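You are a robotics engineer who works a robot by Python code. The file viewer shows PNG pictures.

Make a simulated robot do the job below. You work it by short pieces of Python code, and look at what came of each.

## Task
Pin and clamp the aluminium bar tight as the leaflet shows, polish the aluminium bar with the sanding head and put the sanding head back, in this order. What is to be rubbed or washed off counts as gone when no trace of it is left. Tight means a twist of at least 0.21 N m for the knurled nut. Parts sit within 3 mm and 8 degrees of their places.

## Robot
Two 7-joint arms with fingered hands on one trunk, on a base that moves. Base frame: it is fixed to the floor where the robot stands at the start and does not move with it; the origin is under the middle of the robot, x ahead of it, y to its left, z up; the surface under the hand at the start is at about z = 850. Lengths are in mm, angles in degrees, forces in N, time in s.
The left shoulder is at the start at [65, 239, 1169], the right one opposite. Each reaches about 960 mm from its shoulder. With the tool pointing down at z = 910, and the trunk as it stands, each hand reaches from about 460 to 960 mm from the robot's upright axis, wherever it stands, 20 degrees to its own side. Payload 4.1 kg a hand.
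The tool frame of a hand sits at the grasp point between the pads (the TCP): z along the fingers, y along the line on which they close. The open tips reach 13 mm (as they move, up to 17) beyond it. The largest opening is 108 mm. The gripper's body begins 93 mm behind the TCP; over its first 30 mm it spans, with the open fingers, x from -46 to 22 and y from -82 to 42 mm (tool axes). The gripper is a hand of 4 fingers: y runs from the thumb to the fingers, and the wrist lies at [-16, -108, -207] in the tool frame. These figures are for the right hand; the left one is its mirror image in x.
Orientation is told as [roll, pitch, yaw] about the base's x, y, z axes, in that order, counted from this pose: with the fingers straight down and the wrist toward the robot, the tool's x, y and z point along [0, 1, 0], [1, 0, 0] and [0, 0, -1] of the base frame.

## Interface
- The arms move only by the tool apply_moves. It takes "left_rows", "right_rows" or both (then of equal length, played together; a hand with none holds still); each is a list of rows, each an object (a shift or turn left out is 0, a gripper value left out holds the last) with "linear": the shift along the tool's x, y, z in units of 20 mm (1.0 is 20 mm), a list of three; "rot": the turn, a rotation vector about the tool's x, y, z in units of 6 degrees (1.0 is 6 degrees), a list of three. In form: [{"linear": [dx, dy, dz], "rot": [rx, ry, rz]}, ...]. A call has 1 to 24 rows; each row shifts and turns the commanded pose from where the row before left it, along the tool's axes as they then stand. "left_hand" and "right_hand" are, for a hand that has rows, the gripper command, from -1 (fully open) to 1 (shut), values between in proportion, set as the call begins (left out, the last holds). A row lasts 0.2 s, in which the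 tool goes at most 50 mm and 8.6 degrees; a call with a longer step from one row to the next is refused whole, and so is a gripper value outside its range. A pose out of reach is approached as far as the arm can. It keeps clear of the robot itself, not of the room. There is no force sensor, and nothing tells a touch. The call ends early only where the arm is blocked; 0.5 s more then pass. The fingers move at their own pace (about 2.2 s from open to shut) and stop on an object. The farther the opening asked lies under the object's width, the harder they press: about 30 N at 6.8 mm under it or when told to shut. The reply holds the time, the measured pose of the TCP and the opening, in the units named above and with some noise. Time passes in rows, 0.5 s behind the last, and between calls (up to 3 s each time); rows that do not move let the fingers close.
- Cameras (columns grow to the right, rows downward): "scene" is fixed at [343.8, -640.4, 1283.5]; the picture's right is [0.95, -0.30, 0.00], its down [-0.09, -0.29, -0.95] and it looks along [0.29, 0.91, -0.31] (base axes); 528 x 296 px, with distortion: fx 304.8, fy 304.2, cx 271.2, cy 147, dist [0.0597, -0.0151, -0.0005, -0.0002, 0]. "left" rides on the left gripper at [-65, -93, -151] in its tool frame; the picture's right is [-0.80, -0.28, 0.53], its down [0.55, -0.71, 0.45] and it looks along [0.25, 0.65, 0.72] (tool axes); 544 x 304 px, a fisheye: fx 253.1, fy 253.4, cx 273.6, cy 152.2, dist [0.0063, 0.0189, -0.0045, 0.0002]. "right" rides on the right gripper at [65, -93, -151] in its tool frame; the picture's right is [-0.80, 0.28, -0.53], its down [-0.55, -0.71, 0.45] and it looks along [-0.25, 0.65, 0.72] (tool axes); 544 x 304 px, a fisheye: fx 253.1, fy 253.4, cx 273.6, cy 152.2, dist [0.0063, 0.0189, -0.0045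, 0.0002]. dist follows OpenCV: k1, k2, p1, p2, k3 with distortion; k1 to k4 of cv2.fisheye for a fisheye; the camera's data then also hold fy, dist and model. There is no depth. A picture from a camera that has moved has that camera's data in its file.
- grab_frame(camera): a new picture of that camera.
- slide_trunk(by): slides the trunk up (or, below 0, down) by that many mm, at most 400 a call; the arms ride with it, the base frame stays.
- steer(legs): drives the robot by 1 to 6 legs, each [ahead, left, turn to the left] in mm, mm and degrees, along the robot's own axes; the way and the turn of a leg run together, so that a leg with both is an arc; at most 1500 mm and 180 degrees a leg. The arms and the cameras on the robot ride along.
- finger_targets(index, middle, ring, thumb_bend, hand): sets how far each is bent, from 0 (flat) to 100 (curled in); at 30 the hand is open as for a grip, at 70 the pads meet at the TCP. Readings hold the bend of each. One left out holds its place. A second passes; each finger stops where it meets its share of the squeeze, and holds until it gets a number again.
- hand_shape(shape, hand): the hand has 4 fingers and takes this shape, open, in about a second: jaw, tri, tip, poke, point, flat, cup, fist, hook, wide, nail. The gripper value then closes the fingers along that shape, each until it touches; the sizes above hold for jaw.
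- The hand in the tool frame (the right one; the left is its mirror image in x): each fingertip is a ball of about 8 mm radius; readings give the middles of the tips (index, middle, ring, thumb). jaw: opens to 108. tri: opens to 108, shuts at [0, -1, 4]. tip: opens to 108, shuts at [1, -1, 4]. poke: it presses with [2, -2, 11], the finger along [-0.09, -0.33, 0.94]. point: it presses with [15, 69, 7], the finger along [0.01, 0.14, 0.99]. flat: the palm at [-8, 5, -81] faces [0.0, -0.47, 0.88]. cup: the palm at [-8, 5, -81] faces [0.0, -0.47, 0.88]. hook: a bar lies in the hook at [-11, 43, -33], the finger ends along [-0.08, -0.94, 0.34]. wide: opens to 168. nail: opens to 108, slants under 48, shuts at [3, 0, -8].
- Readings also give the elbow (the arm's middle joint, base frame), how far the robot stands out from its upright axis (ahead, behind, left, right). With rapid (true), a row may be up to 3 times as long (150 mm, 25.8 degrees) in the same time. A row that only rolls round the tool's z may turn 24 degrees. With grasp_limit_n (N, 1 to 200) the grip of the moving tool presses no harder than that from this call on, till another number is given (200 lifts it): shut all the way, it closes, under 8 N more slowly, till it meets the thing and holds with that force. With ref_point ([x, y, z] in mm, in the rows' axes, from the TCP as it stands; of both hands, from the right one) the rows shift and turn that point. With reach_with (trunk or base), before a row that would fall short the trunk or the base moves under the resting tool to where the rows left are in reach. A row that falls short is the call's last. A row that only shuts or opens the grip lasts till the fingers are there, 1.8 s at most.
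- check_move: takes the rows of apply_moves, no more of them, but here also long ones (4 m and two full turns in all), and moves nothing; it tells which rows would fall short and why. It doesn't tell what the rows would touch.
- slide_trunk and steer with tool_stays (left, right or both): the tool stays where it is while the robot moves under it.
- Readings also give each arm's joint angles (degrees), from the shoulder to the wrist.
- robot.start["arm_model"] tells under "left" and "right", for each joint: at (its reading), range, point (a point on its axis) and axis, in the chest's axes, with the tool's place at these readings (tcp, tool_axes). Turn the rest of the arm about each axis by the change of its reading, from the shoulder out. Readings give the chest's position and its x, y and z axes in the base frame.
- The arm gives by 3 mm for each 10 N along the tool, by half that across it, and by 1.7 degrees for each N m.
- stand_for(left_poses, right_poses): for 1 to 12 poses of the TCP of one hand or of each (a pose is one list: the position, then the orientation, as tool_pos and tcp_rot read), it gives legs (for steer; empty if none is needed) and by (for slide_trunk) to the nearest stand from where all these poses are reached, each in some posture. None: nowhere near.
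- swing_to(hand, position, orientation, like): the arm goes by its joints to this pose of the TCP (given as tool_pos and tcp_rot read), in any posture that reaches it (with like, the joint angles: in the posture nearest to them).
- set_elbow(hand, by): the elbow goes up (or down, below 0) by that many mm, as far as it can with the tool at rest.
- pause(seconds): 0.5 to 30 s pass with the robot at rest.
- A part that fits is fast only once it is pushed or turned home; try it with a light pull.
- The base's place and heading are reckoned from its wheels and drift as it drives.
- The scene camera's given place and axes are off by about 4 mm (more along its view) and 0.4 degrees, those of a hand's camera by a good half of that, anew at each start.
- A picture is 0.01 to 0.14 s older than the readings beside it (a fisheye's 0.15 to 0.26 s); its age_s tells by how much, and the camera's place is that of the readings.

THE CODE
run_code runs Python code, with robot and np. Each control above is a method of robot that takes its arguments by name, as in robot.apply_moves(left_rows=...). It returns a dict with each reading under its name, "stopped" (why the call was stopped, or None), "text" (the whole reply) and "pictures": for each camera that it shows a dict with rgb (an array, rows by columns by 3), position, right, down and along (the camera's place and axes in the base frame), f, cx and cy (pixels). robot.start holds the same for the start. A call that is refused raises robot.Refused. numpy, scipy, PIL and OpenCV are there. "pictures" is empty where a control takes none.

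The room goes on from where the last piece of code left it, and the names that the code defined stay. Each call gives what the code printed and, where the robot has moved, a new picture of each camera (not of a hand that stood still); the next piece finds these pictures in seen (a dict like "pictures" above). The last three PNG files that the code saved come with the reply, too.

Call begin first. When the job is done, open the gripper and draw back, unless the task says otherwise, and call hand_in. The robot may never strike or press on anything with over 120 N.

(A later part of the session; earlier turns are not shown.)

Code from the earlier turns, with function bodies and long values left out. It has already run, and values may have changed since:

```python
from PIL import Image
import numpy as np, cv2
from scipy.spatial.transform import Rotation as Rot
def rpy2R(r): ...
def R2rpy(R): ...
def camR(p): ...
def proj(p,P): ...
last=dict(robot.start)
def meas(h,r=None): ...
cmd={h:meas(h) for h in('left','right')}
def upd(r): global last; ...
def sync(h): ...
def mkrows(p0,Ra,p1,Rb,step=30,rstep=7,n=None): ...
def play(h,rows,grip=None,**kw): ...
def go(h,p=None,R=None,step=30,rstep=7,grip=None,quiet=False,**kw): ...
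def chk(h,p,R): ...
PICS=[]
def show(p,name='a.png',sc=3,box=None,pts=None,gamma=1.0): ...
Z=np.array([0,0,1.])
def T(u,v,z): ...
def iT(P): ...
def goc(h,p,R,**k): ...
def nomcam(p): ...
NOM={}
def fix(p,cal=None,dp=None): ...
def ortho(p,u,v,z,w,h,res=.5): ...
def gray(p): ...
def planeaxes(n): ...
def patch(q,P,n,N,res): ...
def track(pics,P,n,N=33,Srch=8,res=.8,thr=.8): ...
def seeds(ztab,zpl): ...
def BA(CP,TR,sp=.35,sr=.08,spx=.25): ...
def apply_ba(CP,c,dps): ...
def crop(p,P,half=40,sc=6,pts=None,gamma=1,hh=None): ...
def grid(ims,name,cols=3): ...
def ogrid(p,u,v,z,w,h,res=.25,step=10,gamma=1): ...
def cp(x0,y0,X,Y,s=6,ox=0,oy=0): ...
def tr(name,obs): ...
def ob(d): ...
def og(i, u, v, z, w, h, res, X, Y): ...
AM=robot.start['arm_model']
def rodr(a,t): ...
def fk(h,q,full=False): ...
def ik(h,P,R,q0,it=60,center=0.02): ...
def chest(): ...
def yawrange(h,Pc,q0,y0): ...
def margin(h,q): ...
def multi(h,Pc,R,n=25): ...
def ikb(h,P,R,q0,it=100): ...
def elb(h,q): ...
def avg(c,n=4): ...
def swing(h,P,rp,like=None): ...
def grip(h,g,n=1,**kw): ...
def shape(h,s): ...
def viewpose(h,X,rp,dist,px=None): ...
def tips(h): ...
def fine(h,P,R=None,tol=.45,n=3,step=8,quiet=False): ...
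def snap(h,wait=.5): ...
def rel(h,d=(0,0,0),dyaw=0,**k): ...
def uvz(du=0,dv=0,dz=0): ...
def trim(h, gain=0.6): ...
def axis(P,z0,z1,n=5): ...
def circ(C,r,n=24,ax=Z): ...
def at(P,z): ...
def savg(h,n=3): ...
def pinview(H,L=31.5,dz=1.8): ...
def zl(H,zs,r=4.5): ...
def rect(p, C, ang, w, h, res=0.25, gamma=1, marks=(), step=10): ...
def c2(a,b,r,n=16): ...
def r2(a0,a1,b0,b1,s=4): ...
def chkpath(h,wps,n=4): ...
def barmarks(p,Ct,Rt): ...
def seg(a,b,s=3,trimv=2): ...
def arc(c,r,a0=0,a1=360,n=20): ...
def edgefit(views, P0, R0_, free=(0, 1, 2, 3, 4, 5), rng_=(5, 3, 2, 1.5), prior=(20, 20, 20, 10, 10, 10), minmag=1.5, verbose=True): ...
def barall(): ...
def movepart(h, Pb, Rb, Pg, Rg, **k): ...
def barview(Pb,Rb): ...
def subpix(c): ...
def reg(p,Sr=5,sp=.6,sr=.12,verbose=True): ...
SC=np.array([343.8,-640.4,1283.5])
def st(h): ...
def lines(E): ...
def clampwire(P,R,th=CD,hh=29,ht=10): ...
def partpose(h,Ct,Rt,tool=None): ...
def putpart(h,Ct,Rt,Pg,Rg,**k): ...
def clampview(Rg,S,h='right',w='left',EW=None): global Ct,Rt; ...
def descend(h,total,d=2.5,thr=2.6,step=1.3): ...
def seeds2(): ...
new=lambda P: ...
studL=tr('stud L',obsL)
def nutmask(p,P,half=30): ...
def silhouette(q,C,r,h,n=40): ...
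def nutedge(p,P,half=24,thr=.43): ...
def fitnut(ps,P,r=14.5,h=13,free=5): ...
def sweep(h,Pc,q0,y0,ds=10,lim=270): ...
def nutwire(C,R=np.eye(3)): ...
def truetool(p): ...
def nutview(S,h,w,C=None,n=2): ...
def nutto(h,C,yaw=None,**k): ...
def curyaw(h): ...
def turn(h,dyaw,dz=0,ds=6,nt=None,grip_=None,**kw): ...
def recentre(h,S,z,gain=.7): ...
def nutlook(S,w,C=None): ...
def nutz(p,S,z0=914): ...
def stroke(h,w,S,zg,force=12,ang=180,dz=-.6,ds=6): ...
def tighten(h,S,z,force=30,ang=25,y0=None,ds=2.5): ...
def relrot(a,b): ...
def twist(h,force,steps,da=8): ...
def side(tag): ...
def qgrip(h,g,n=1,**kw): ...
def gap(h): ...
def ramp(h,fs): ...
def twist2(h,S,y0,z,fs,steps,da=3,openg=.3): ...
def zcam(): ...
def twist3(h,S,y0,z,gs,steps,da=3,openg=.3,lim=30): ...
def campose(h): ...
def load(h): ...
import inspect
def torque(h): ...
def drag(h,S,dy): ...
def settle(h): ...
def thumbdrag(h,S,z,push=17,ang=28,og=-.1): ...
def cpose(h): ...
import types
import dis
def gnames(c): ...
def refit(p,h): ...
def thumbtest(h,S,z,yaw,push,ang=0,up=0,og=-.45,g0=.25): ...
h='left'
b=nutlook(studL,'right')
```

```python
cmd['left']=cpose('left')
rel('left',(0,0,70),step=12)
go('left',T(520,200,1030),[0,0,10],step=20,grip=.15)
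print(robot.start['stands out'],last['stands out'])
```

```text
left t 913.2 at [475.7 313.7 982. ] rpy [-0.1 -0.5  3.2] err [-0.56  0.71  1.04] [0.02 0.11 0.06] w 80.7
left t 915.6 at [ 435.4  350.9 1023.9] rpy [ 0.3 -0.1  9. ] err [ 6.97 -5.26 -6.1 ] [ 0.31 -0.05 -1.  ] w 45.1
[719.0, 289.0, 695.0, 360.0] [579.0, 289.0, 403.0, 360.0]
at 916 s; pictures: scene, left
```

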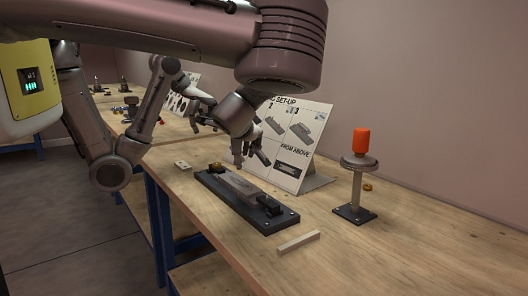

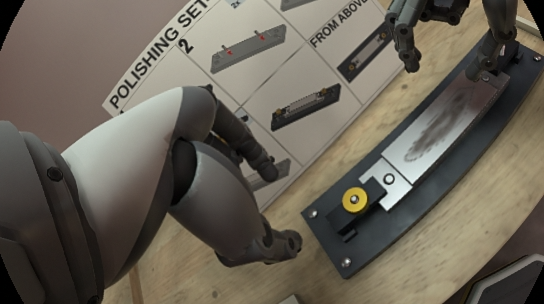

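```python
upd(robot.pause(seconds=.5));print(last['text'][:1200]);print(AM['left']['range'],AM['right']['range'])
print(fk('right',last['right_joint angles'],True)[3],fk('left',last['left_joint angles'],True)[3])
print(robot.start['text'][:1500])
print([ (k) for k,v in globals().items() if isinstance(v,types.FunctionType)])
```

```text
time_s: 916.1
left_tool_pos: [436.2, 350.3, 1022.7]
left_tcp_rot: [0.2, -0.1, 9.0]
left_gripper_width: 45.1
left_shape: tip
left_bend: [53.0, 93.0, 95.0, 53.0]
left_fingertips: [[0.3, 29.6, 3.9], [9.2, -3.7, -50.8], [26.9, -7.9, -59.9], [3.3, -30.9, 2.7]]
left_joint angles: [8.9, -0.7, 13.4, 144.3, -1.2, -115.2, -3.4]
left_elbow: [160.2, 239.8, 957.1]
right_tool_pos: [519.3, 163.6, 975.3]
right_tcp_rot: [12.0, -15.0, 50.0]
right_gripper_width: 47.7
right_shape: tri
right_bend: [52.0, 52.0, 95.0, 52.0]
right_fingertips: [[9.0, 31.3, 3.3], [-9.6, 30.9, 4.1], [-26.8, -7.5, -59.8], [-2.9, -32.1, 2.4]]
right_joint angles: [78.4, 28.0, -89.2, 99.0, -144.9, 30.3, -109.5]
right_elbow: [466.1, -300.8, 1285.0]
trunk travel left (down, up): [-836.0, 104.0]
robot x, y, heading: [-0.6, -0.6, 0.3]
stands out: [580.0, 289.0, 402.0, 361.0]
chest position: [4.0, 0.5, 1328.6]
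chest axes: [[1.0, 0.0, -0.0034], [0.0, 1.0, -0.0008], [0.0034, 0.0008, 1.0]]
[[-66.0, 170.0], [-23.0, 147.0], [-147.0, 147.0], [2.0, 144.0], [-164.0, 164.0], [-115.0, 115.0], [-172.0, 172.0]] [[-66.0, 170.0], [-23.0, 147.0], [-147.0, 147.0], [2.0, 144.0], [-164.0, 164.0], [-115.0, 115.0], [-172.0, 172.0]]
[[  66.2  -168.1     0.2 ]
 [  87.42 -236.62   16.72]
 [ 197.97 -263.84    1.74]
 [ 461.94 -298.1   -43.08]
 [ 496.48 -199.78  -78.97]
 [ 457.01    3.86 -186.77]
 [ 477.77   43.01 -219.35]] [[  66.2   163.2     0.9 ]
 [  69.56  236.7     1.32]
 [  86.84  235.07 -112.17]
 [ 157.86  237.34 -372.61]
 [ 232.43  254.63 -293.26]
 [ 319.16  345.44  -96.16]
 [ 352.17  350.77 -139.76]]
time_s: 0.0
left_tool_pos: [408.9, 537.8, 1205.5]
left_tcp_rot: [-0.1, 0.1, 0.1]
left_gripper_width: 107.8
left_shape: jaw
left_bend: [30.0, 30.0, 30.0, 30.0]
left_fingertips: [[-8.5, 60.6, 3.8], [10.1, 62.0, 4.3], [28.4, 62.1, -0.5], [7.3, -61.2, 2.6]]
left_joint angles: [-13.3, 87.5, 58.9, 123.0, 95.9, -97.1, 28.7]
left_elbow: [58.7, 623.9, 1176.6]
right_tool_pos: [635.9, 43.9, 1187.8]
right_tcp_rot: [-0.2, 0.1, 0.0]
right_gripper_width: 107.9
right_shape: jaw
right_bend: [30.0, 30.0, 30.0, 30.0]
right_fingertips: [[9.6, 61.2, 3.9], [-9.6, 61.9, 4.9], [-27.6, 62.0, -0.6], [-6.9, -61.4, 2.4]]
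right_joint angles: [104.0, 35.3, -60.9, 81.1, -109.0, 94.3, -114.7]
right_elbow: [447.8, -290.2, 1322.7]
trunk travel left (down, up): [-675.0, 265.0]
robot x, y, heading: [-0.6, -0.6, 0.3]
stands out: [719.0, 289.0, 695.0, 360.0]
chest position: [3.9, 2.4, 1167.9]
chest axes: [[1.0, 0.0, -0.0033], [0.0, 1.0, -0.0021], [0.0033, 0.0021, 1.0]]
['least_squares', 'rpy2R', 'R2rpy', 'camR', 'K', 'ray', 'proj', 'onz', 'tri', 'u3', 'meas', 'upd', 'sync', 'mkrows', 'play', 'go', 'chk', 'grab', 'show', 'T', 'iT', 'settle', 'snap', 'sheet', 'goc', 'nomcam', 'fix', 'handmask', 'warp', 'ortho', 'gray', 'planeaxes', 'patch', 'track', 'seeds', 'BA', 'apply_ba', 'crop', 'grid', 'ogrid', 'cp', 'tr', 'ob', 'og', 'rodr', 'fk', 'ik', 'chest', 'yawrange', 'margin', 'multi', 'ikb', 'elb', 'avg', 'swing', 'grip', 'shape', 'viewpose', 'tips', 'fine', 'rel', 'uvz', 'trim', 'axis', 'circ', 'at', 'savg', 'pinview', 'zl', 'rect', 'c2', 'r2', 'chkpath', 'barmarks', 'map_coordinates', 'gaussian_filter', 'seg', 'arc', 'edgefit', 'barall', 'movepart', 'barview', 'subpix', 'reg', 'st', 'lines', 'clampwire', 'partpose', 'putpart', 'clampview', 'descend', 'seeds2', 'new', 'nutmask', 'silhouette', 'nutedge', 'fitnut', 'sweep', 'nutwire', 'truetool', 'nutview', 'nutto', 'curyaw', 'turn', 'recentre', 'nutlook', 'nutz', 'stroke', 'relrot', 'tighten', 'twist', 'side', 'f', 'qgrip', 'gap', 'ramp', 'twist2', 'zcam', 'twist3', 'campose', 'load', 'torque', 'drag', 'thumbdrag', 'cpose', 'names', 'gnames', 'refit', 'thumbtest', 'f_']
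at 916 s; pictures: scene
```

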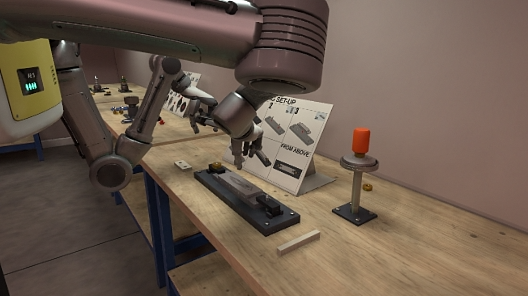

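```python
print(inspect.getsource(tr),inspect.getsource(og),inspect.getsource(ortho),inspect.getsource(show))
sc=[]
ring=np.array([[280*np.cos(a),280*np.sin(a),200] for a in np.radians(np.arange(-90,91,15))])
for p in PICS:
    if p['cam']=='scene': continue
    q=fix(p);d=ring-q['position'];ok=d@q['along']>0.2*np.linalg.norm(d,axis=1);px=proj(q,ring)
    ok&=(px[:,0]>5)&(px[:,0]<539)&(px[:,1]>5)&(px[:,1]<299)
    sc.append((int(ok.sum()),p['id'],p['cam']))
print(sorted(sc)[::-1][:12])
```

```text
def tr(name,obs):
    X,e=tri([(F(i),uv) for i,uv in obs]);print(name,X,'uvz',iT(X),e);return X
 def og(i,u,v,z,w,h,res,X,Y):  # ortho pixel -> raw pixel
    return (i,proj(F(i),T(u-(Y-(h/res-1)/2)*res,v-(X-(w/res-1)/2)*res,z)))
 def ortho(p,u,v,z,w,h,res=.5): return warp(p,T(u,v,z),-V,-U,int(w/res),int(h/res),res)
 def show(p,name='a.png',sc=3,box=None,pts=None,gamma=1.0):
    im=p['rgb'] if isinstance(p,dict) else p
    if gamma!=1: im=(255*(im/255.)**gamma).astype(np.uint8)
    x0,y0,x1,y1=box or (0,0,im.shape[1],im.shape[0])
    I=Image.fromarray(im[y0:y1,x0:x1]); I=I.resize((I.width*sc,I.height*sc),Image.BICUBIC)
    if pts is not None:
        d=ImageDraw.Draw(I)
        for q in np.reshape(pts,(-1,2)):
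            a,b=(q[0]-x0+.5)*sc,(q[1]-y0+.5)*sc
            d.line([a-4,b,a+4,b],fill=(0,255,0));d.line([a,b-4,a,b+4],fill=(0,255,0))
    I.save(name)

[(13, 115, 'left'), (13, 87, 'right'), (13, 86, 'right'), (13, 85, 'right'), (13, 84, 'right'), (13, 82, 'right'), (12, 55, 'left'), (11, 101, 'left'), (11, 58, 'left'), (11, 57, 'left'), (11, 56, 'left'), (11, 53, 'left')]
at 916 s; pictures: none, as the robot has not moved
```

```python
def F(i): return fix(PICS[i])
def over(i,segs,sc=2,gamma=.6):
    p=PICS[i] if isinstance(i,int) else i;q=fix(p);im=(255*(p['rgb']/255.)**gamma).astype(np.uint8);im=cv2.resize(im,None,fx=sc,fy=sc,interpolation=cv2.INTER_CUBIC)
    for pts,col in segs:
        pts=np.array(pts,float);d=pts-q['position'];ok=d@q['along']>0.05*np.linalg.norm(d,axis=1)
        for a in proj(q,pts[ok]) if ok.any() else []:
            if abs(a).max()<2000: cv2.circle(im,(int((a[0]+.5)*sc*16),int((a[1]+.5)*sc*16)),18,col,-1,cv2.LINE_AA,4)
    cv2.putText(im,str(p.get('id','')),(5,18),0,.6,(255,255,0),1);return im
def line(A,B,n=20): return np.linspace(A,B,n)
sg=[(circ(np.array([0,0,250.]),290,72),(0,255,0)),(line([0,0,250],[400,0,250],9),(255,0,0))]
ims_=[cv2.resize(over(i,sg),(952,532)) for i in (115,87,55,101)]
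grid(ims_,'a.png',2)
```

```text
at 916 s; pictures: a.png
```

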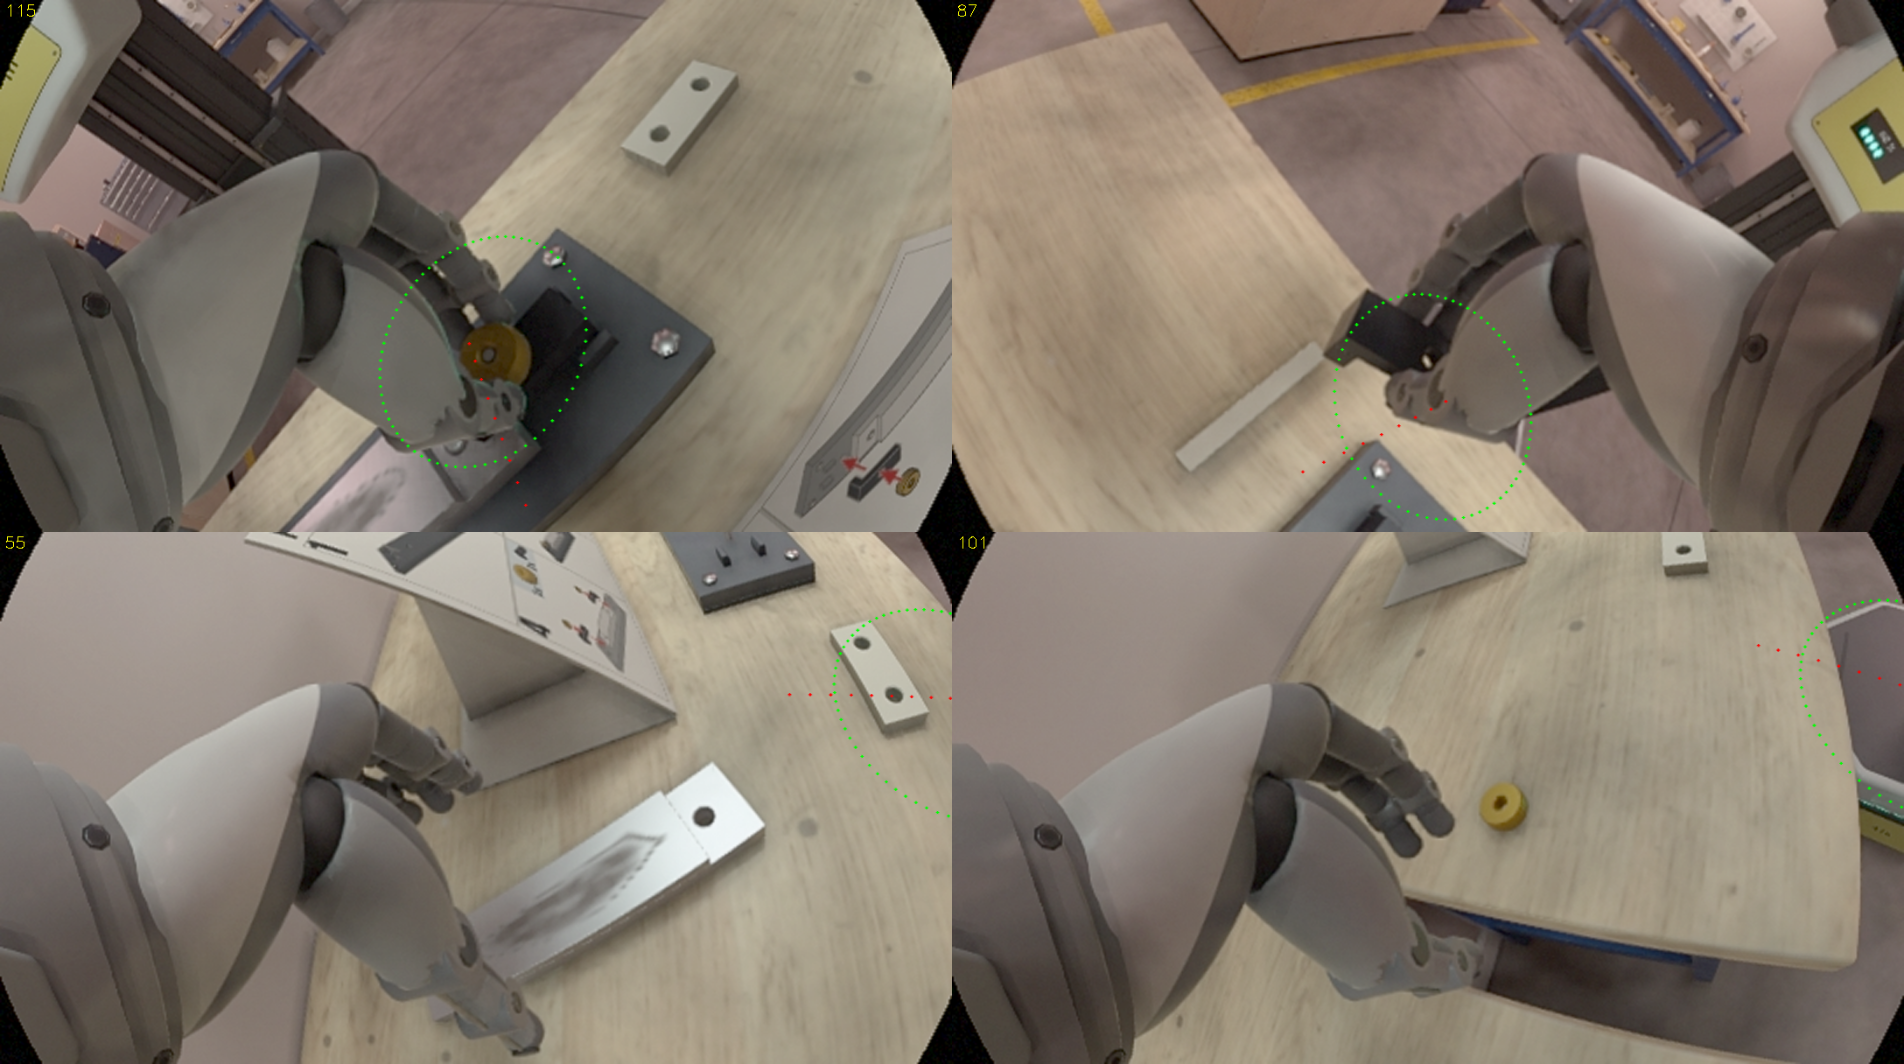

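```python
import time
STAND=np.array([736.,-259.])
def segd(X,A,B):
    A=np.array(A,float);B=np.array(B,float);t=np.clip((X-A)@(B-A)/((B-A)@(B-A)),0,1);return np.linalg.norm(X-A-t[:,None]*(B-A),axis=1)
def cyl(X,c,r,z0_,z1_):
    dr=np.linalg.norm(X[:,:2]-c,axis=1)-r;dz=np.maximum(z0_-X[:,2],X[:,2]-z1_)
    return np.where((dr<0)&(dz<0),np.maximum(dr,dz),np.hypot(np.maximum(dr,0),np.maximum(dz,0)))
LEAF=np.array([(1-a)*((1-b)*np.array([672,-96,850.])+b*np.array([644,317,850.]))+a*((1-b)*np.array([814,-86,1122.])+b*np.array([781,329,1122.])) for a in np.linspace(0,1,14) for b in np.linspace(0,1,18)])
def spheres(h,q,C,CA):
    P,Rt_,ax,pt=fk(h,q,True);pt=pt@CA.T+C;P=CA@P+C;Rw=CA@Rt_;m=1 if h=='right' else -1
    X=np.r_[line(pt[1],pt[3],5),line(pt[3],pt[4],3)[1:],line(pt[4],pt[5],6)[1:],[pt[6]],P+np.array([[-16*m,-70,-165],[-12*m,-20,-108],[65*m,-93,-151],[-10*m,20,-80]])@Rw.T]
    r=np.array([70]*4+[75]+[60]*2+[48]*4+[55]+[55]+[48,50,35,42]);return iT(X),r
def clear(h,q,C,CA,head=True,detail=False):
    X,r=spheres(h,q,C,CA)
    d={'post':cyl(X,STAND,14,850,1010)-r,'tray':cyl(X,STAND,52,1003,1035)-r,'leaf':np.linalg.norm(X[:,None]-LEAF,axis=2).min(1)-r,'wall':1005-X[:,0]-r,'bench':np.where(X[:,0]>330,X[:,2]-850-r,999)}
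    if head: d['head']=cyl(X,STAND,25,1035,1103)-r
    if detail: return {k:(round(v.min()),int(v.argmin())) for k,v in d.items()},round(np.min(np.linalg.norm(X-iT(SC),axis=1)-r))
    return min(v.min() for v in d.values())
def standC(u,v,th,z):
    CA=Rot.from_euler('z',18.7+th,degrees=True).as_matrix();return T(u,v,z)+CA@np.array([3.,0,0]),CA
t0=time.time();res=[];tgt=T(892,-187.6,862);rg=np.random.default_rng(1)
lim_=np.array(AM['right']['range'])
while time.time()-t0<40:
    u_=rg.uniform(0,70);v_=rg.uniform(-520,0);th=rg.uniform(0,65);z_=rg.uniform(1150,1400);yw=rg.uniform(95,140)
    C_,CA_=standC(u_,v_,th,z_);Rr=rpy2R([0,0,yw])
    w_=tgt+Rr@np.array([-16,-108,-207.])
    if np.linalg.norm(w_-C_-CA_@np.array([66,-237,0]))>760: continue
    q_,e_=ik('right',CA_.T@(tgt-C_),CA_.T@Rr,rg.uniform(lim_[:,0]*.7,lim_[:,1]*.7),50)
    if e_<1: res.append((clear('right',q_,C_,CA_),u_,v_,th,z_,yw,margin('right',q_),*q_))
res=np.array(sorted(res,reverse=True));print(len(res));np.set_printoptions(linewidth=200);print(res[:25].round())
```

```text
754
[[  24.   56. -274.   31. 1260.  118.   39.   55.   36.  -27.   42.   84.  -76.  -70.]
 [  24.   35. -367.   45. 1176.  118.   50.   59.   60.  -53.   54.  111.  -65.  -58.]
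 [  24.   31. -360.   46. 1213.  118.   30.   64.   59. -101.   32.  -15.   60.   85.]
 [  24.    9. -281.   61. 1315.  118.   24.   34.   70.  -90.   26.    1.   63.   67.]
 [  24.   38. -302.   43. 1166.  118.   48.   57.   67.  -55.   61.  116.  -64.  -60.]
 [  23.   56. -181.   50. 1328.  119.   31.   21.   61.  -22.   33.  -66.   71.   79.]
 [  23.   68. -303.   62. 1260.  119.   35.   14.   86.  -34.   74.  129.  -49.  -68.]
 [  23.    9. -397.   60. 1182.  119.   36.   58.   76. -102.   38.   -7.   60.   83.]
 [  23.   69. -203.   48. 1219.  119.   13.   81.   38.  134.   51.  -74.  -92. -128.]
 [  23.   40. -197.   57. 1235.  117.   40.   11.   83.  -23.   67.  124.  -61.  -73.]
 [  22.   61. -311.   42. 1356.  119.   13.   54.   44. -114.   15.    6.   62.   70.]
 [  22.   53. -188.   33. 1162.  117.   36.   52.   56.  -41.   38.  -71.   79.   96.]
 [  22.   26. -117.   65. 1211.  120.   48.   21.   98.  -98.   53.   21.   67.   49.]
 [  21.   60. -217.   54. 1386.  120.   27.   27.   64.  -71.   29.  -17.   60.   64.]
 [  21.   36. -190.   47. 1205.  117.   38.   26.   67.  -11.   66.   99.  -77.  -63.]
 [  21.   64. -387.   49. 1328.  120.   22.   48.   51.  -75.   24.  -33.   59.   82.]
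 [  21.   33. -306.   50. 1315.  120.   42.   38.   54.  -24.   44.   96.  -70.  -75.]
 [  21.   66. -169.   38. 1230.  117.   43.   42.   65.  -52.   45.  -54.   67.   90.]
 [  21.   53. -496.   62. 1202.  117.   41.   54.   74.  -65.   61.  123.  -49.  -53.]
 [  21.   66.  -98.   64. 1199.  116.   41.  -10.  106.  -64.   69.   21.   58.   48.]
 [  21.   63. -274.   40. 1325.  120.   47.   44.   49.  -37.   49.  100.  -66.  -72.]
 [  21.   68. -193.   51. 1193.  120.   39.   14.   73.  -12.   54.  -67.   76.   95.]
 [  21.   33. -455.   56. 1295.  116.   35.   45.   48.  -20.   37.   86.  -67.  -66.]
 [  21.   22. -194.   32. 1173.  116.   39.   68.   56.  -67.   43.  125.  -70.  -74.]
 [  21.    5. -341.   62. 1233.  120.   41.   24.   68.   -9.   52.  100.  -74.  -68.]]
at 916 s; pictures: none, as the robot has not moved
```

```python
upd(robot.set_elbow(hand='left',by=220));st('left');sync('left')
print(chk('left',[380,430,1080],[0,0,-55]))
goc('left',[380,430,1080],[0,0,-55],step=20);st('left')
p=snap('left')
sg=[(circ(np.array([0,0,250.]),290,72),(0,255,0)),(circ(np.array([0,0,250.]),340,72),(0,0,255)),(line([0,0,250],[400,0,250],9),(255,0,0))]
Image.fromarray(over(p,sg,3)).save('a.png')
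```

```text
left [8.9, -0.7, 13.4, 144.3, -1.2, -115.2, -3.4] elbow [160.2, 239.8, 957.1] to cam 957 chest z 1328.6
left hand would fall short: row 1, 2, 3, 4, 5, 6, 7, 8 (row 1: joint 4, 6 at its end (1 is at the shoulder); short by 14.0 mm and 8.0 degrees; another posture of the arm reaches the last pose; with reach_with the robot looks for a place from which the rows are in reach)
left fingertips at the last pose, as now bent (base frame): [[397.0, 405.0, 1076.0], [385.0, 438.0, 1131.0], [397.0, 452.0, 1140.0], [364.0, 457.0, 1077.0]]
SKIP left hand would fall short: row 1, 2, 3, 4, 5, 6, 7, 8 (row 1: joint 4, 6 at its end (1 is at the shoulder); short by 14.0 mm and 8.0 degrees; another posture of the arm reaches the last pose; with reach_with the robot looks for a place from which the rows are in reach)
left fingertips at the last pose, as now bent (base frame): [[397.0, 405.0, 1076.0], [385.0, 438.0, 1131.0], [397.0, 452.0, 1140.0], [364.0, 457.0, 1077.0]]
left [8.9, -0.7, 13.4, 144.3, -1.2, -115.2, -3.4] elbow [160.2, 239.8, 957.1] to cam 957 chest z 1328.6
at 917 s; pictures: scene, a.png
```

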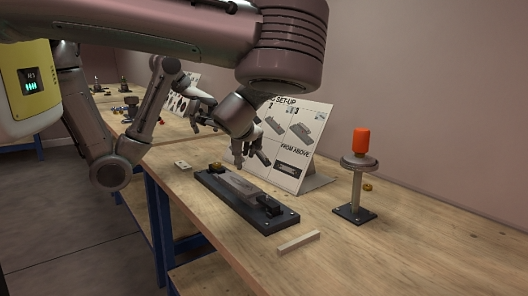

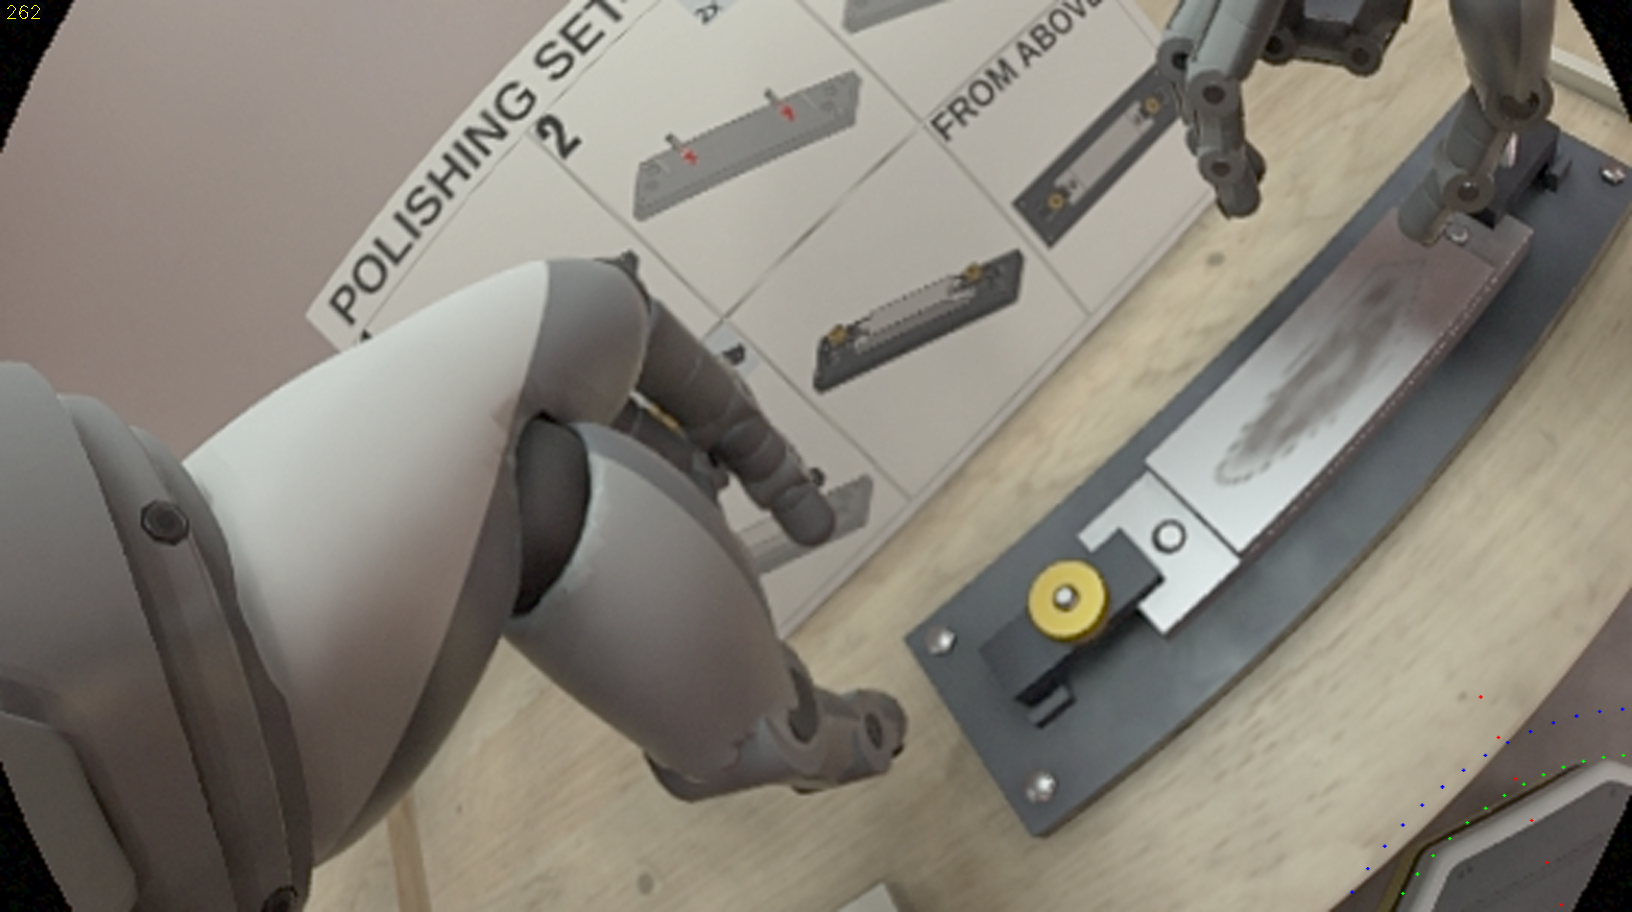

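```python
print(chk('left',[460,500,1040],[0,0,20]))
for P_,rp in [([400,520,1080],[0,0,-50]),([330,520,1100],[0,0,-60]),([380,560,1100],[0,0,-70])]:
    C_,CA_=chest();S_=multi('left',CA_.T@(np.array(P_)-C_),CA_.T@rpy2R(rp),20)
    print(P_,rp)
    for q_ in S_[:4]: print('  ',q_.round(),round(margin('left',q_)),elb('left',q_).round())
```

```text
every row is in reach
left fingertips at the last pose, as now bent (base frame): [[488.0, 510.0, 1036.0], [453.0, 507.0, 1091.0], [443.0, 522.0, 1100.0], [430.0, 492.0, 1037.0]]
[400, 520, 1080] [0, 0, -50]
   [-24.  76.  22.  97. -70.  70. 120.] 42 [  12.  610. 1256.]
   [  9. 120. -58. 110.  -3.  34.  70.] 27 [  82.  582. 1498.]
   [ 63. 118. -88. 119. 138. -37. -63.] 25 [  56.  593. 1472.]
   [-22.  70.  31. 120. 101. -76. -36.] 24 [   5.  601. 1224.]
[330, 520, 1100] [0, 0, -60]
   [-35.  72.  35. 102. -67.  80. 110.] 31 [ -38.  600. 1256.]
   [ 48. 125. -96. 112. -18.  45.  69.] 22 [  19.  576. 1501.]
   [-32.  67.  45. 124. 110. -85. -46.] 20 [ -43.  591. 1227.]
   [  81.  127. -102.  124.  137.  -50.  -73.] 20 [ -10.  582. 1466.]
[380, 560, 1100] [0, 0, -70]
   [ 54. 115. -94.  96. -22.  59.  67.] 32 [  69.  598. 1462.]
   [-23.  79.  32. 108. 117. -85. -62.] 30 [  20.  615. 1278.]
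   [-10. 122. -42.  97.  -3.  56.  54.] 25 [ 102.  576. 1507.]
   [ 74. 116. -95. 107. 145. -59. -87.] 19 [  63.  597. 1463.]
at 917 s; pictures: scene
```

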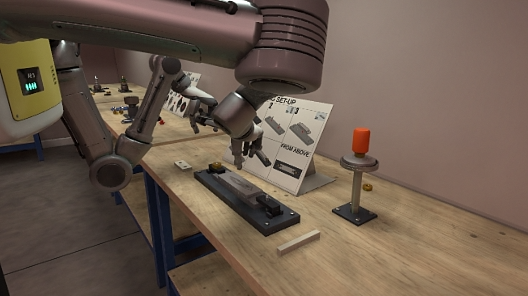

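```python
goc('left',[430,510,1050],[0,0,20],step=20);st('left')
upd(robot.set_elbow(hand='left',by=250));st('left');trim('left',.7)
goc('left',[380,520,1080],[0,0,-45],step=20);st('left')
p=snap('left')
sg=[(circ(np.array([0,0,250.]),290,72),(0,255,0)),(circ(np.array([0,0,250.]),340,72),(0,0,255)),(line([0,0,250],[400,0,250],9),(255,0,0))]
Image.fromarray(over(p,sg,3)).save('a.png')
```

```text
left t 919.4 at [ 430.   510.4 1050.4] rpy [-0.1 -0.2 20. ] err [0.  0.4 0.4] [-0.03 -0.22 -0.  ] w 45.1
left [6.8, 20.8, 30.5, 136.1, 20.2, -112.6, 7.7] elbow [142.5, 388.3, 981.8] to cam 1091 chest z 1328.7
left [-25.9, 74.5, 10.6, 137.5, 38.7, -69.3, 61.4] elbow [1.4, 603.5, 1239.0] to cam 1291 chest z 1324.9
left t 923.9 at [ 380.4  519.6 1078.9] rpy [  0.    0.1 -45. ] err [ 0.4 -0.4 -1.1] [0.07 0.07 0.  ] w 45.1
left [-42.4, 80.3, 35.9, 124.5, 104.7, -56.1, -34.5] elbow [-32.5, 610.3, 1323.2] to cam 1307 chest z 1340.0
at 924 s; pictures: scene, left, a.png
```

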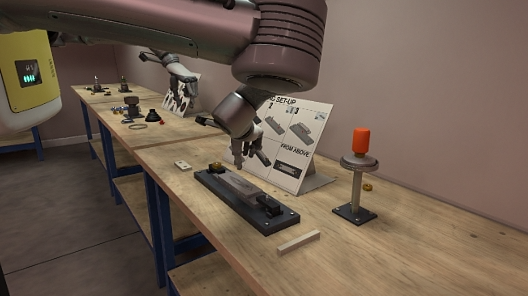

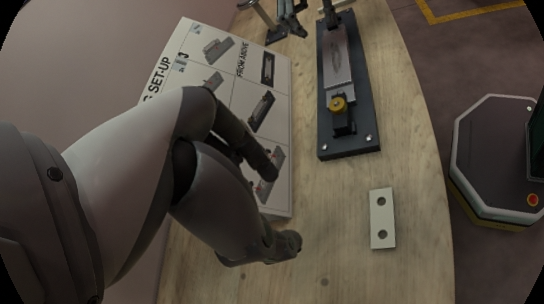

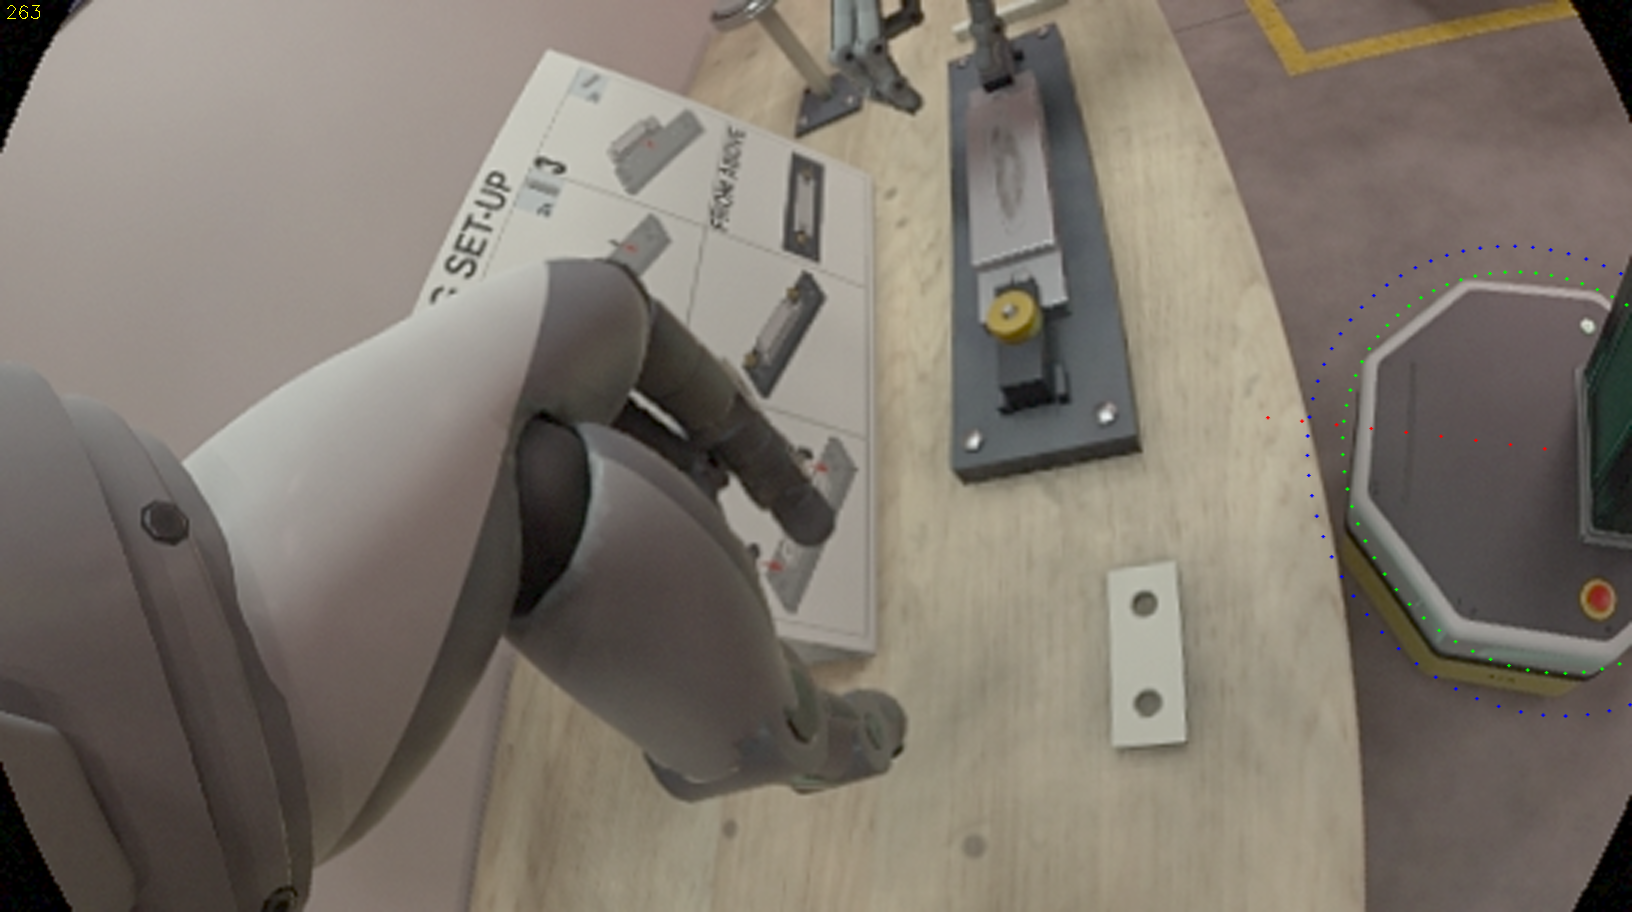

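```python
def family(h,P,Rr,C_,CA_,n=40):
    lim=np.array(AM[h]['range']);out=[]
    for i in range(n):
        q,e=ik(h,CA_.T@(P-C_),CA_.T@Rr,rg.uniform(lim[:,0]*.7,lim[:,1]*.7),60,center=0.004)
        if e<1 and not any(abs(q-s).max()<20 for s in out): out.append(q)
    return out
for cand in [(40,-300,42,1220),(45,-330,45,1260)]:
    C_,CA_=standC(*cand);print(cand)
    for q_ in sorted(family('right',tgt,rpy2R([0,0,118]),C_,CA_,50),key=lambda q:(q[5]>0,q[2])):
        print('  ',q_.round(),round(margin('right',q_)),'elbow',iT(C_+CA_@fk('right',q_,True)[3][3]).round(),clear('right',q_,C_,CA_,detail=True))
```

```text
(40, -300, 42, 1220)
   [ 63.  63. -74.  54. 131. -57. -70.] 33 elbow [ 646. -449. 1189.] ({'post': (62, 15), 'tray': (24, 15), 'leaf': (134, 16), 'wall': (24, 11), 'bench': (50, 16), 'head': (54, 15)}, 266)
   [ 49.  58. -40.  57. 103. -68. -62.] 47 elbow [ 632. -461. 1124.] ({'post': (62, 15), 'tray': (24, 15), 'leaf': (134, 16), 'wall': (24, 11), 'bench': (50, 16), 'head': (52, 8)}, 264)
   [ 43.  49. -16.  57.  83. -80. -61.] 35 elbow [ 615. -440. 1073.] ({'post': (62, 15), 'tray': (21, 8), 'leaf': (134, 16), 'wall': (24, 11), 'bench': (50, 16), 'head': (39, 8)}, 263)
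   [ 44.  37.   8.  55.  60. -92. -66.] 23 elbow [ 598. -389. 1040.] ({'post': (28, 7), 'tray': (-18, 7), 'leaf': (134, 16), 'wall': (24, 11), 'bench': (50, 16), 'head': (7, 7)}, 263)
   [  62.   22.   63.   42.   -0. -101.  -92.] 14 elbow [ 589. -268. 1089.] ({'post': (14, 6), 'tray': (-16, 6), 'leaf': (118, 6), 'wall': (24, 11), 'bench': (50, 16), 'head': (-65, 7)}, 266)
   [  73.   24.   98.   34.  -37.  -93. -103.] 22 elbow [ 603. -254. 1148.] ({'post': (57, 8), 'tray': (22, 8), 'leaf': (111, 6), 'wall': (24, 11), 'bench': (50, 16), 'head': (-34, 7)}, 267)
   [  66.   61. -107.   40.  -10.   57.   81.] 38 elbow [ 646. -441. 1183.] ({'post': (62, 15), 'tray': (24, 15), 'leaf': (134, 16), 'wall': (25, 11), 'bench': (50, 16), 'head': (54, 15)}, 267)
   [ 58.  60. -83.  35. -32.  62.  87.] 33 elbow [ 640. -446. 1152.] ({'post': (62, 15), 'tray': (24, 15), 'leaf': (134, 16), 'wall': (25, 11), 'bench': (50, 16), 'head': (54, 15)}, 266)
   [ 50.  54. -44.  29. -67.  72.  93.] 27 elbow [ 629. -437. 1110.] ({'post': (62, 15), 'tray': (24, 15), 'leaf': (134, 16), 'wall': (25, 11), 'bench': (50, 16), 'head': (54, 15)}, 264)
   [ 47.  48. -14.  28. -95.  80.  94.] 26 elbow [ 621. -423. 1086.] ({'post': (62, 15), 'tray': (24, 15), 'leaf': (134, 16), 'wall': (25, 11), 'bench': (50, 16), 'head': (53, 8)}, 263)
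   [  47.   37.   30.   32. -138.   91.   90.] 24 elbow [ 606. -388. 1055.] ({'post': (42, 7), 'tray': (1, 7), 'leaf': (134, 16), 'wall': (25, 11), 'bench': (50, 16), 'head': (28, 7)}, 263)
   [ 73.  21. 118.  54. 128.  95.  54.] 20 elbow [ 592. -242. 1132.] ({'post': (33, 6), 'tray': (4, 6), 'leaf': (130, 6), 'wall': (25, 11), 'bench': (50, 16), 'head': (-58, 7)}, 267)
(45, -330, 45, 1260)
   [ 58.  61. -69.  52. 127. -55. -70.] 37 elbow [ 653. -453. 1201.] ({'post': (62, 15), 'tray': (24, 15), 'leaf': (134, 16), 'wall': (24, 11), 'bench': (50, 16), 'head': (54, 15)}, 250)
   [ 45.  56. -37.  55. 101. -66. -62.] 49 elbow [ 637. -464. 1140.] ({'post': (62, 15), 'tray': (24, 15), 'leaf': (134, 16), 'wall': (24, 11), 'bench': (50, 16), 'head': (54, 8)}, 247)
   [ 41.  48. -15.  55.  82. -76. -62.] 39 elbow [ 619. -445. 1097.] ({'post': (62, 15), 'tray': (24, 15), 'leaf': (134, 16), 'wall': (24, 11), 'bench': (50, 16), 'head': (41, 8)}, 246)
   [ 42.  35.  13.  52.  55. -90. -69.] 25 elbow [ 596. -386. 1063.] ({'post': (32, 7), 'tray': (-13, 7), 'leaf': (134, 16), 'wall': (24, 11), 'bench': (50, 16), 'head': (4, 7)}, 247)
   [ 54.  23.  50.  44.  16. -97. -86.] 18 elbow [ 587. -301. 1089.] ({'post': (13, 6), 'tray': (-19, 6), 'leaf': (134, 16), 'wall': (24, 11), 'bench': (50, 16), 'head': (-54, 7)}, 250)
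   [ 60.  22.  69.  38.  -5. -95. -94.] 20 elbow [ 592. -278. 1121.] ({'post': (34, 6), 'tray': (5, 8), 'leaf': (128, 6), 'wall': (24, 11), 'bench': (50, 16), 'head': (-56, 7)}, 251)
   [  67.   23.   90.   33.  -25.  -91. -100.] 24 elbow [ 602. -270. 1154.] ({'post': (56, 8), 'tray': (22, 8), 'leaf': (123, 6), 'wall': (24, 11), 'bench': (50, 16), 'head': (-34, 7)}, 252)
   [  72.   26.  111.   29.  -47.  -85. -105.] 27 elbow [ 612. -273. 1181.] ({'post': (62, 15), 'tray': (24, 15), 'leaf': (126, 6), 'wall': (24, 11), 'bench': (50, 16), 'head': (-13, 7)}, 253)
   [  76.   31.  139.   26.  -75.  -78. -107.] 8 elbow [ 624. -285. 1207.] ({'post': (62, 15), 'tray': (24, 15), 'leaf': (134, 8), 'wall': (24, 11), 'bench': (50, 16), 'head': (8, 8)}, 253)
   [  68.   60. -124.   42.   10.   52.   72.] 23 elbow [ 657. -431. 1222.] ({'post': (62, 15), 'tray': (24, 15), 'leaf': (134, 16), 'wall': (25, 11), 'bench': (50, 16), 'head': (54, 15)}, 252)
   [ 56.  59. -87.  33. -26.  58.  85.] 31 elbow [ 647. -448. 1173.] ({'post': (62, 15), 'tray': (24, 15), 'leaf': (134, 16), 'wall': (25, 11), 'bench': (50, 16), 'head': (54, 15)}, 250)
   [ 49.  55. -56.  28. -54.  66.  90.] 26 elbow [ 638. -443. 1141.] ({'post': (62, 15), 'tray': (24, 15), 'leaf': (134, 16), 'wall': (25, 11), 'bench': (50, 16), 'head': (54, 15)}, 248)
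   [  44.   36.   34.   30. -141.   88.   88.] 23 elbow [ 607. -393. 1080.] ({'post': (49, 7), 'tray': (5, 7), 'leaf': (134, 16), 'wall': (25, 11), 'bench': (50, 16), 'head': (30, 7)}, 247)
   [ 70.  22. 123.  52. 127.  90.  54.] 24 elbow [ 596. -257. 1156.] ({'post': (48, 8), 'tray': (14, 8), 'leaf': (134, 16), 'wall': (25, 11), 'bench': (50, 16), 'head': (-45, 7)}, 253)
at 924 s; pictures: none, as the robot has not moved
```

```python
GR=np.eye(3);Gt=np.zeros(3)
def upd(r):
    global last
    for k,v in r.items():
        if k=='pictures': continue
        if k.endswith('_tool_pos') or k.endswith('_elbow') or k=='chest position': v=(GR@np.array(v,float)+Gt).round(2).tolist()
        elif k.endswith('_tcp_rot'): v=R2rpy(GR@rpy2R(v)).round(2).tolist()
        elif k=='chest axes': v=(np.array(v)@GR.T).tolist()
        last[k]=v
    if r.get('stopped'): print('STOPPED:',r['stopped'])
    return r
def grab(c):
    r=upd(robot.grab_frame(camera=c)); p=dict(r['pictures'][c]); p['cam']=c
    if c!='scene':
        p['tool']=meas(c);p['position']=GR@np.array(p['position'],float)+Gt
        for k in('right','down','along'): p[k]=GR@np.array(p[k],float)
    PICS.append(p); p['id']=len(PICS)-1
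    return p
def swing(h,P,rp,like=None):
    Rw=rpy2R(rp)
    a=dict(hand=h,position=[float(x) for x in GR.T@(np.array(P,float)-Gt)],orientation=[float(x) for x in R2rpy(GR.T@Rw)])
    if like is not None: a['like']=[float(x) for x in like]
    r=upd(robot.swing_to(**a));cmd[h]=(np.array(P,float),Rw)
    print(h,iT(last[h+'_tool_pos']),last[h+'_tcp_rot'],last[h+'_joint angles'],'elbow',iT(last[h+'_elbow']),last['chest position'])
    if r['stopped']: print(r['text']);sync(h)
    return r
def drive(legs,**k):
    r=upd(robot.steer(legs=[[float(x) for x in l] for l in legs],**k));upd(robot.pause(seconds=.5));sync('left');sync('right')
    print(r['stopped'],last['robot x, y, heading'],'chest',iT(last['chest position']),'hands',iT(meas('left')[0]),iT(meas('right')[0]));return r
sync('right');goc('right',T(520,-10,1030),[0,0,30],step=20);st('right')
drive([[148,-298,0]])
```

```text
right t 926.4 at [ 496.7  157.9 1028.5] rpy [-0.3 -0.2 30.1] err [ 0.94  0.65 -1.5 ] [-0.16 -0.32  0.1 ] w 47.7
right [89.2, 19.8, -85.5, 101.3, -130.3, 67.4, -99.5] elbow [476.5, -222.8, 1347.3] to cam 443 chest z 1335.4
None [142.4, -296.4, 0.0] chest [  45.85 -328.02 1335.8 ] hands [ 568.51   39.62 1080.2 ] [ 562.99 -341.95 1029.2 ]
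at 929 s; pictures: scene, right, left
```

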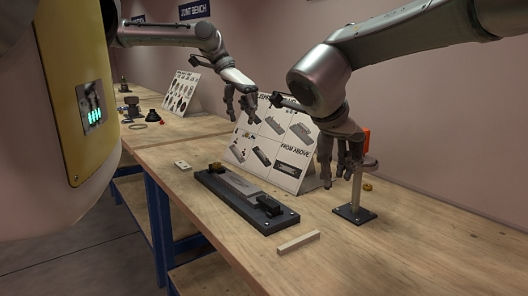

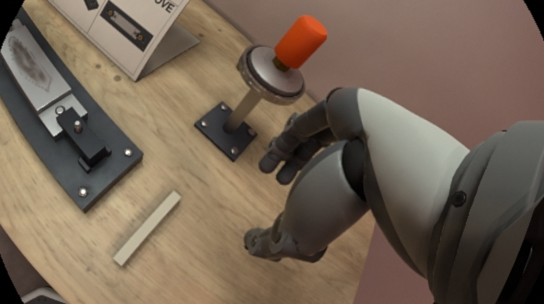

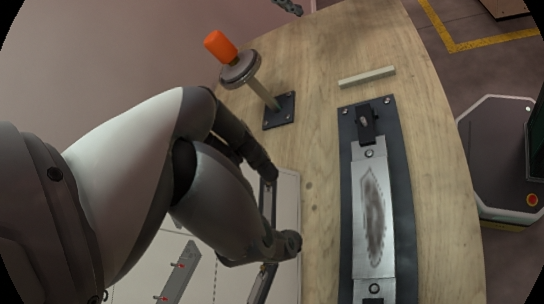

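```python
def bigreg(p):
    p['dp']=np.zeros(6);reg(p,Sr=25,sp=15,sr=2);reg(p,Sr=6,sp=15,sr=2);return p
def relocal(ps,gain=1):
    global GR,Gt
    a=np.mean([p['dp'][5] for p in ps])*gain;M=Rot.from_euler('z',a,degrees=True).as_matrix()
    t=np.mean([p['tool'][0]+gain*p['dp'][:3]-M@p['tool'][0] for p in ps],0);t[2]=0
    GR=M@GR;Gt=M@Gt+t
    for h_ in cmd: cmd[h_]=(M@cmd[h_][0]+t,M@cmd[h_][1])
    upd(robot.pause(seconds=.5));print('drift now',np.degrees(np.arctan2(GR[1,0],GR[0,0])).round(2),Gt)
pa=bigreg(savg('left',3));pb=bigreg(savg('right',3));print(pa['id'],pb['id'])
hd=T(736,-259,1050)
grid([crop(pa,hd,60,8,None,gamma=.7),crop(pb,hd,60,8,None,gamma=.7)],'a.png',2)
```

```text
reg 264 34 dp [ 0.82  0.52 -0.28  0.24  0.2   0.11] med px 0.072
reg 264 36 dp [ 0.8   0.53 -0.42  0.23  0.18  0.11] med px 0.057
reg 265 22 dp [ 0.43  0.83 -0.08  0.12 -0.09  0.09] med px 0.118
reg 265 30 dp [ 0.57  1.21  0.15  0.04 -0.06  0.1 ] med px 0.108
264 265
at 930 s; pictures: scene, a.png
```

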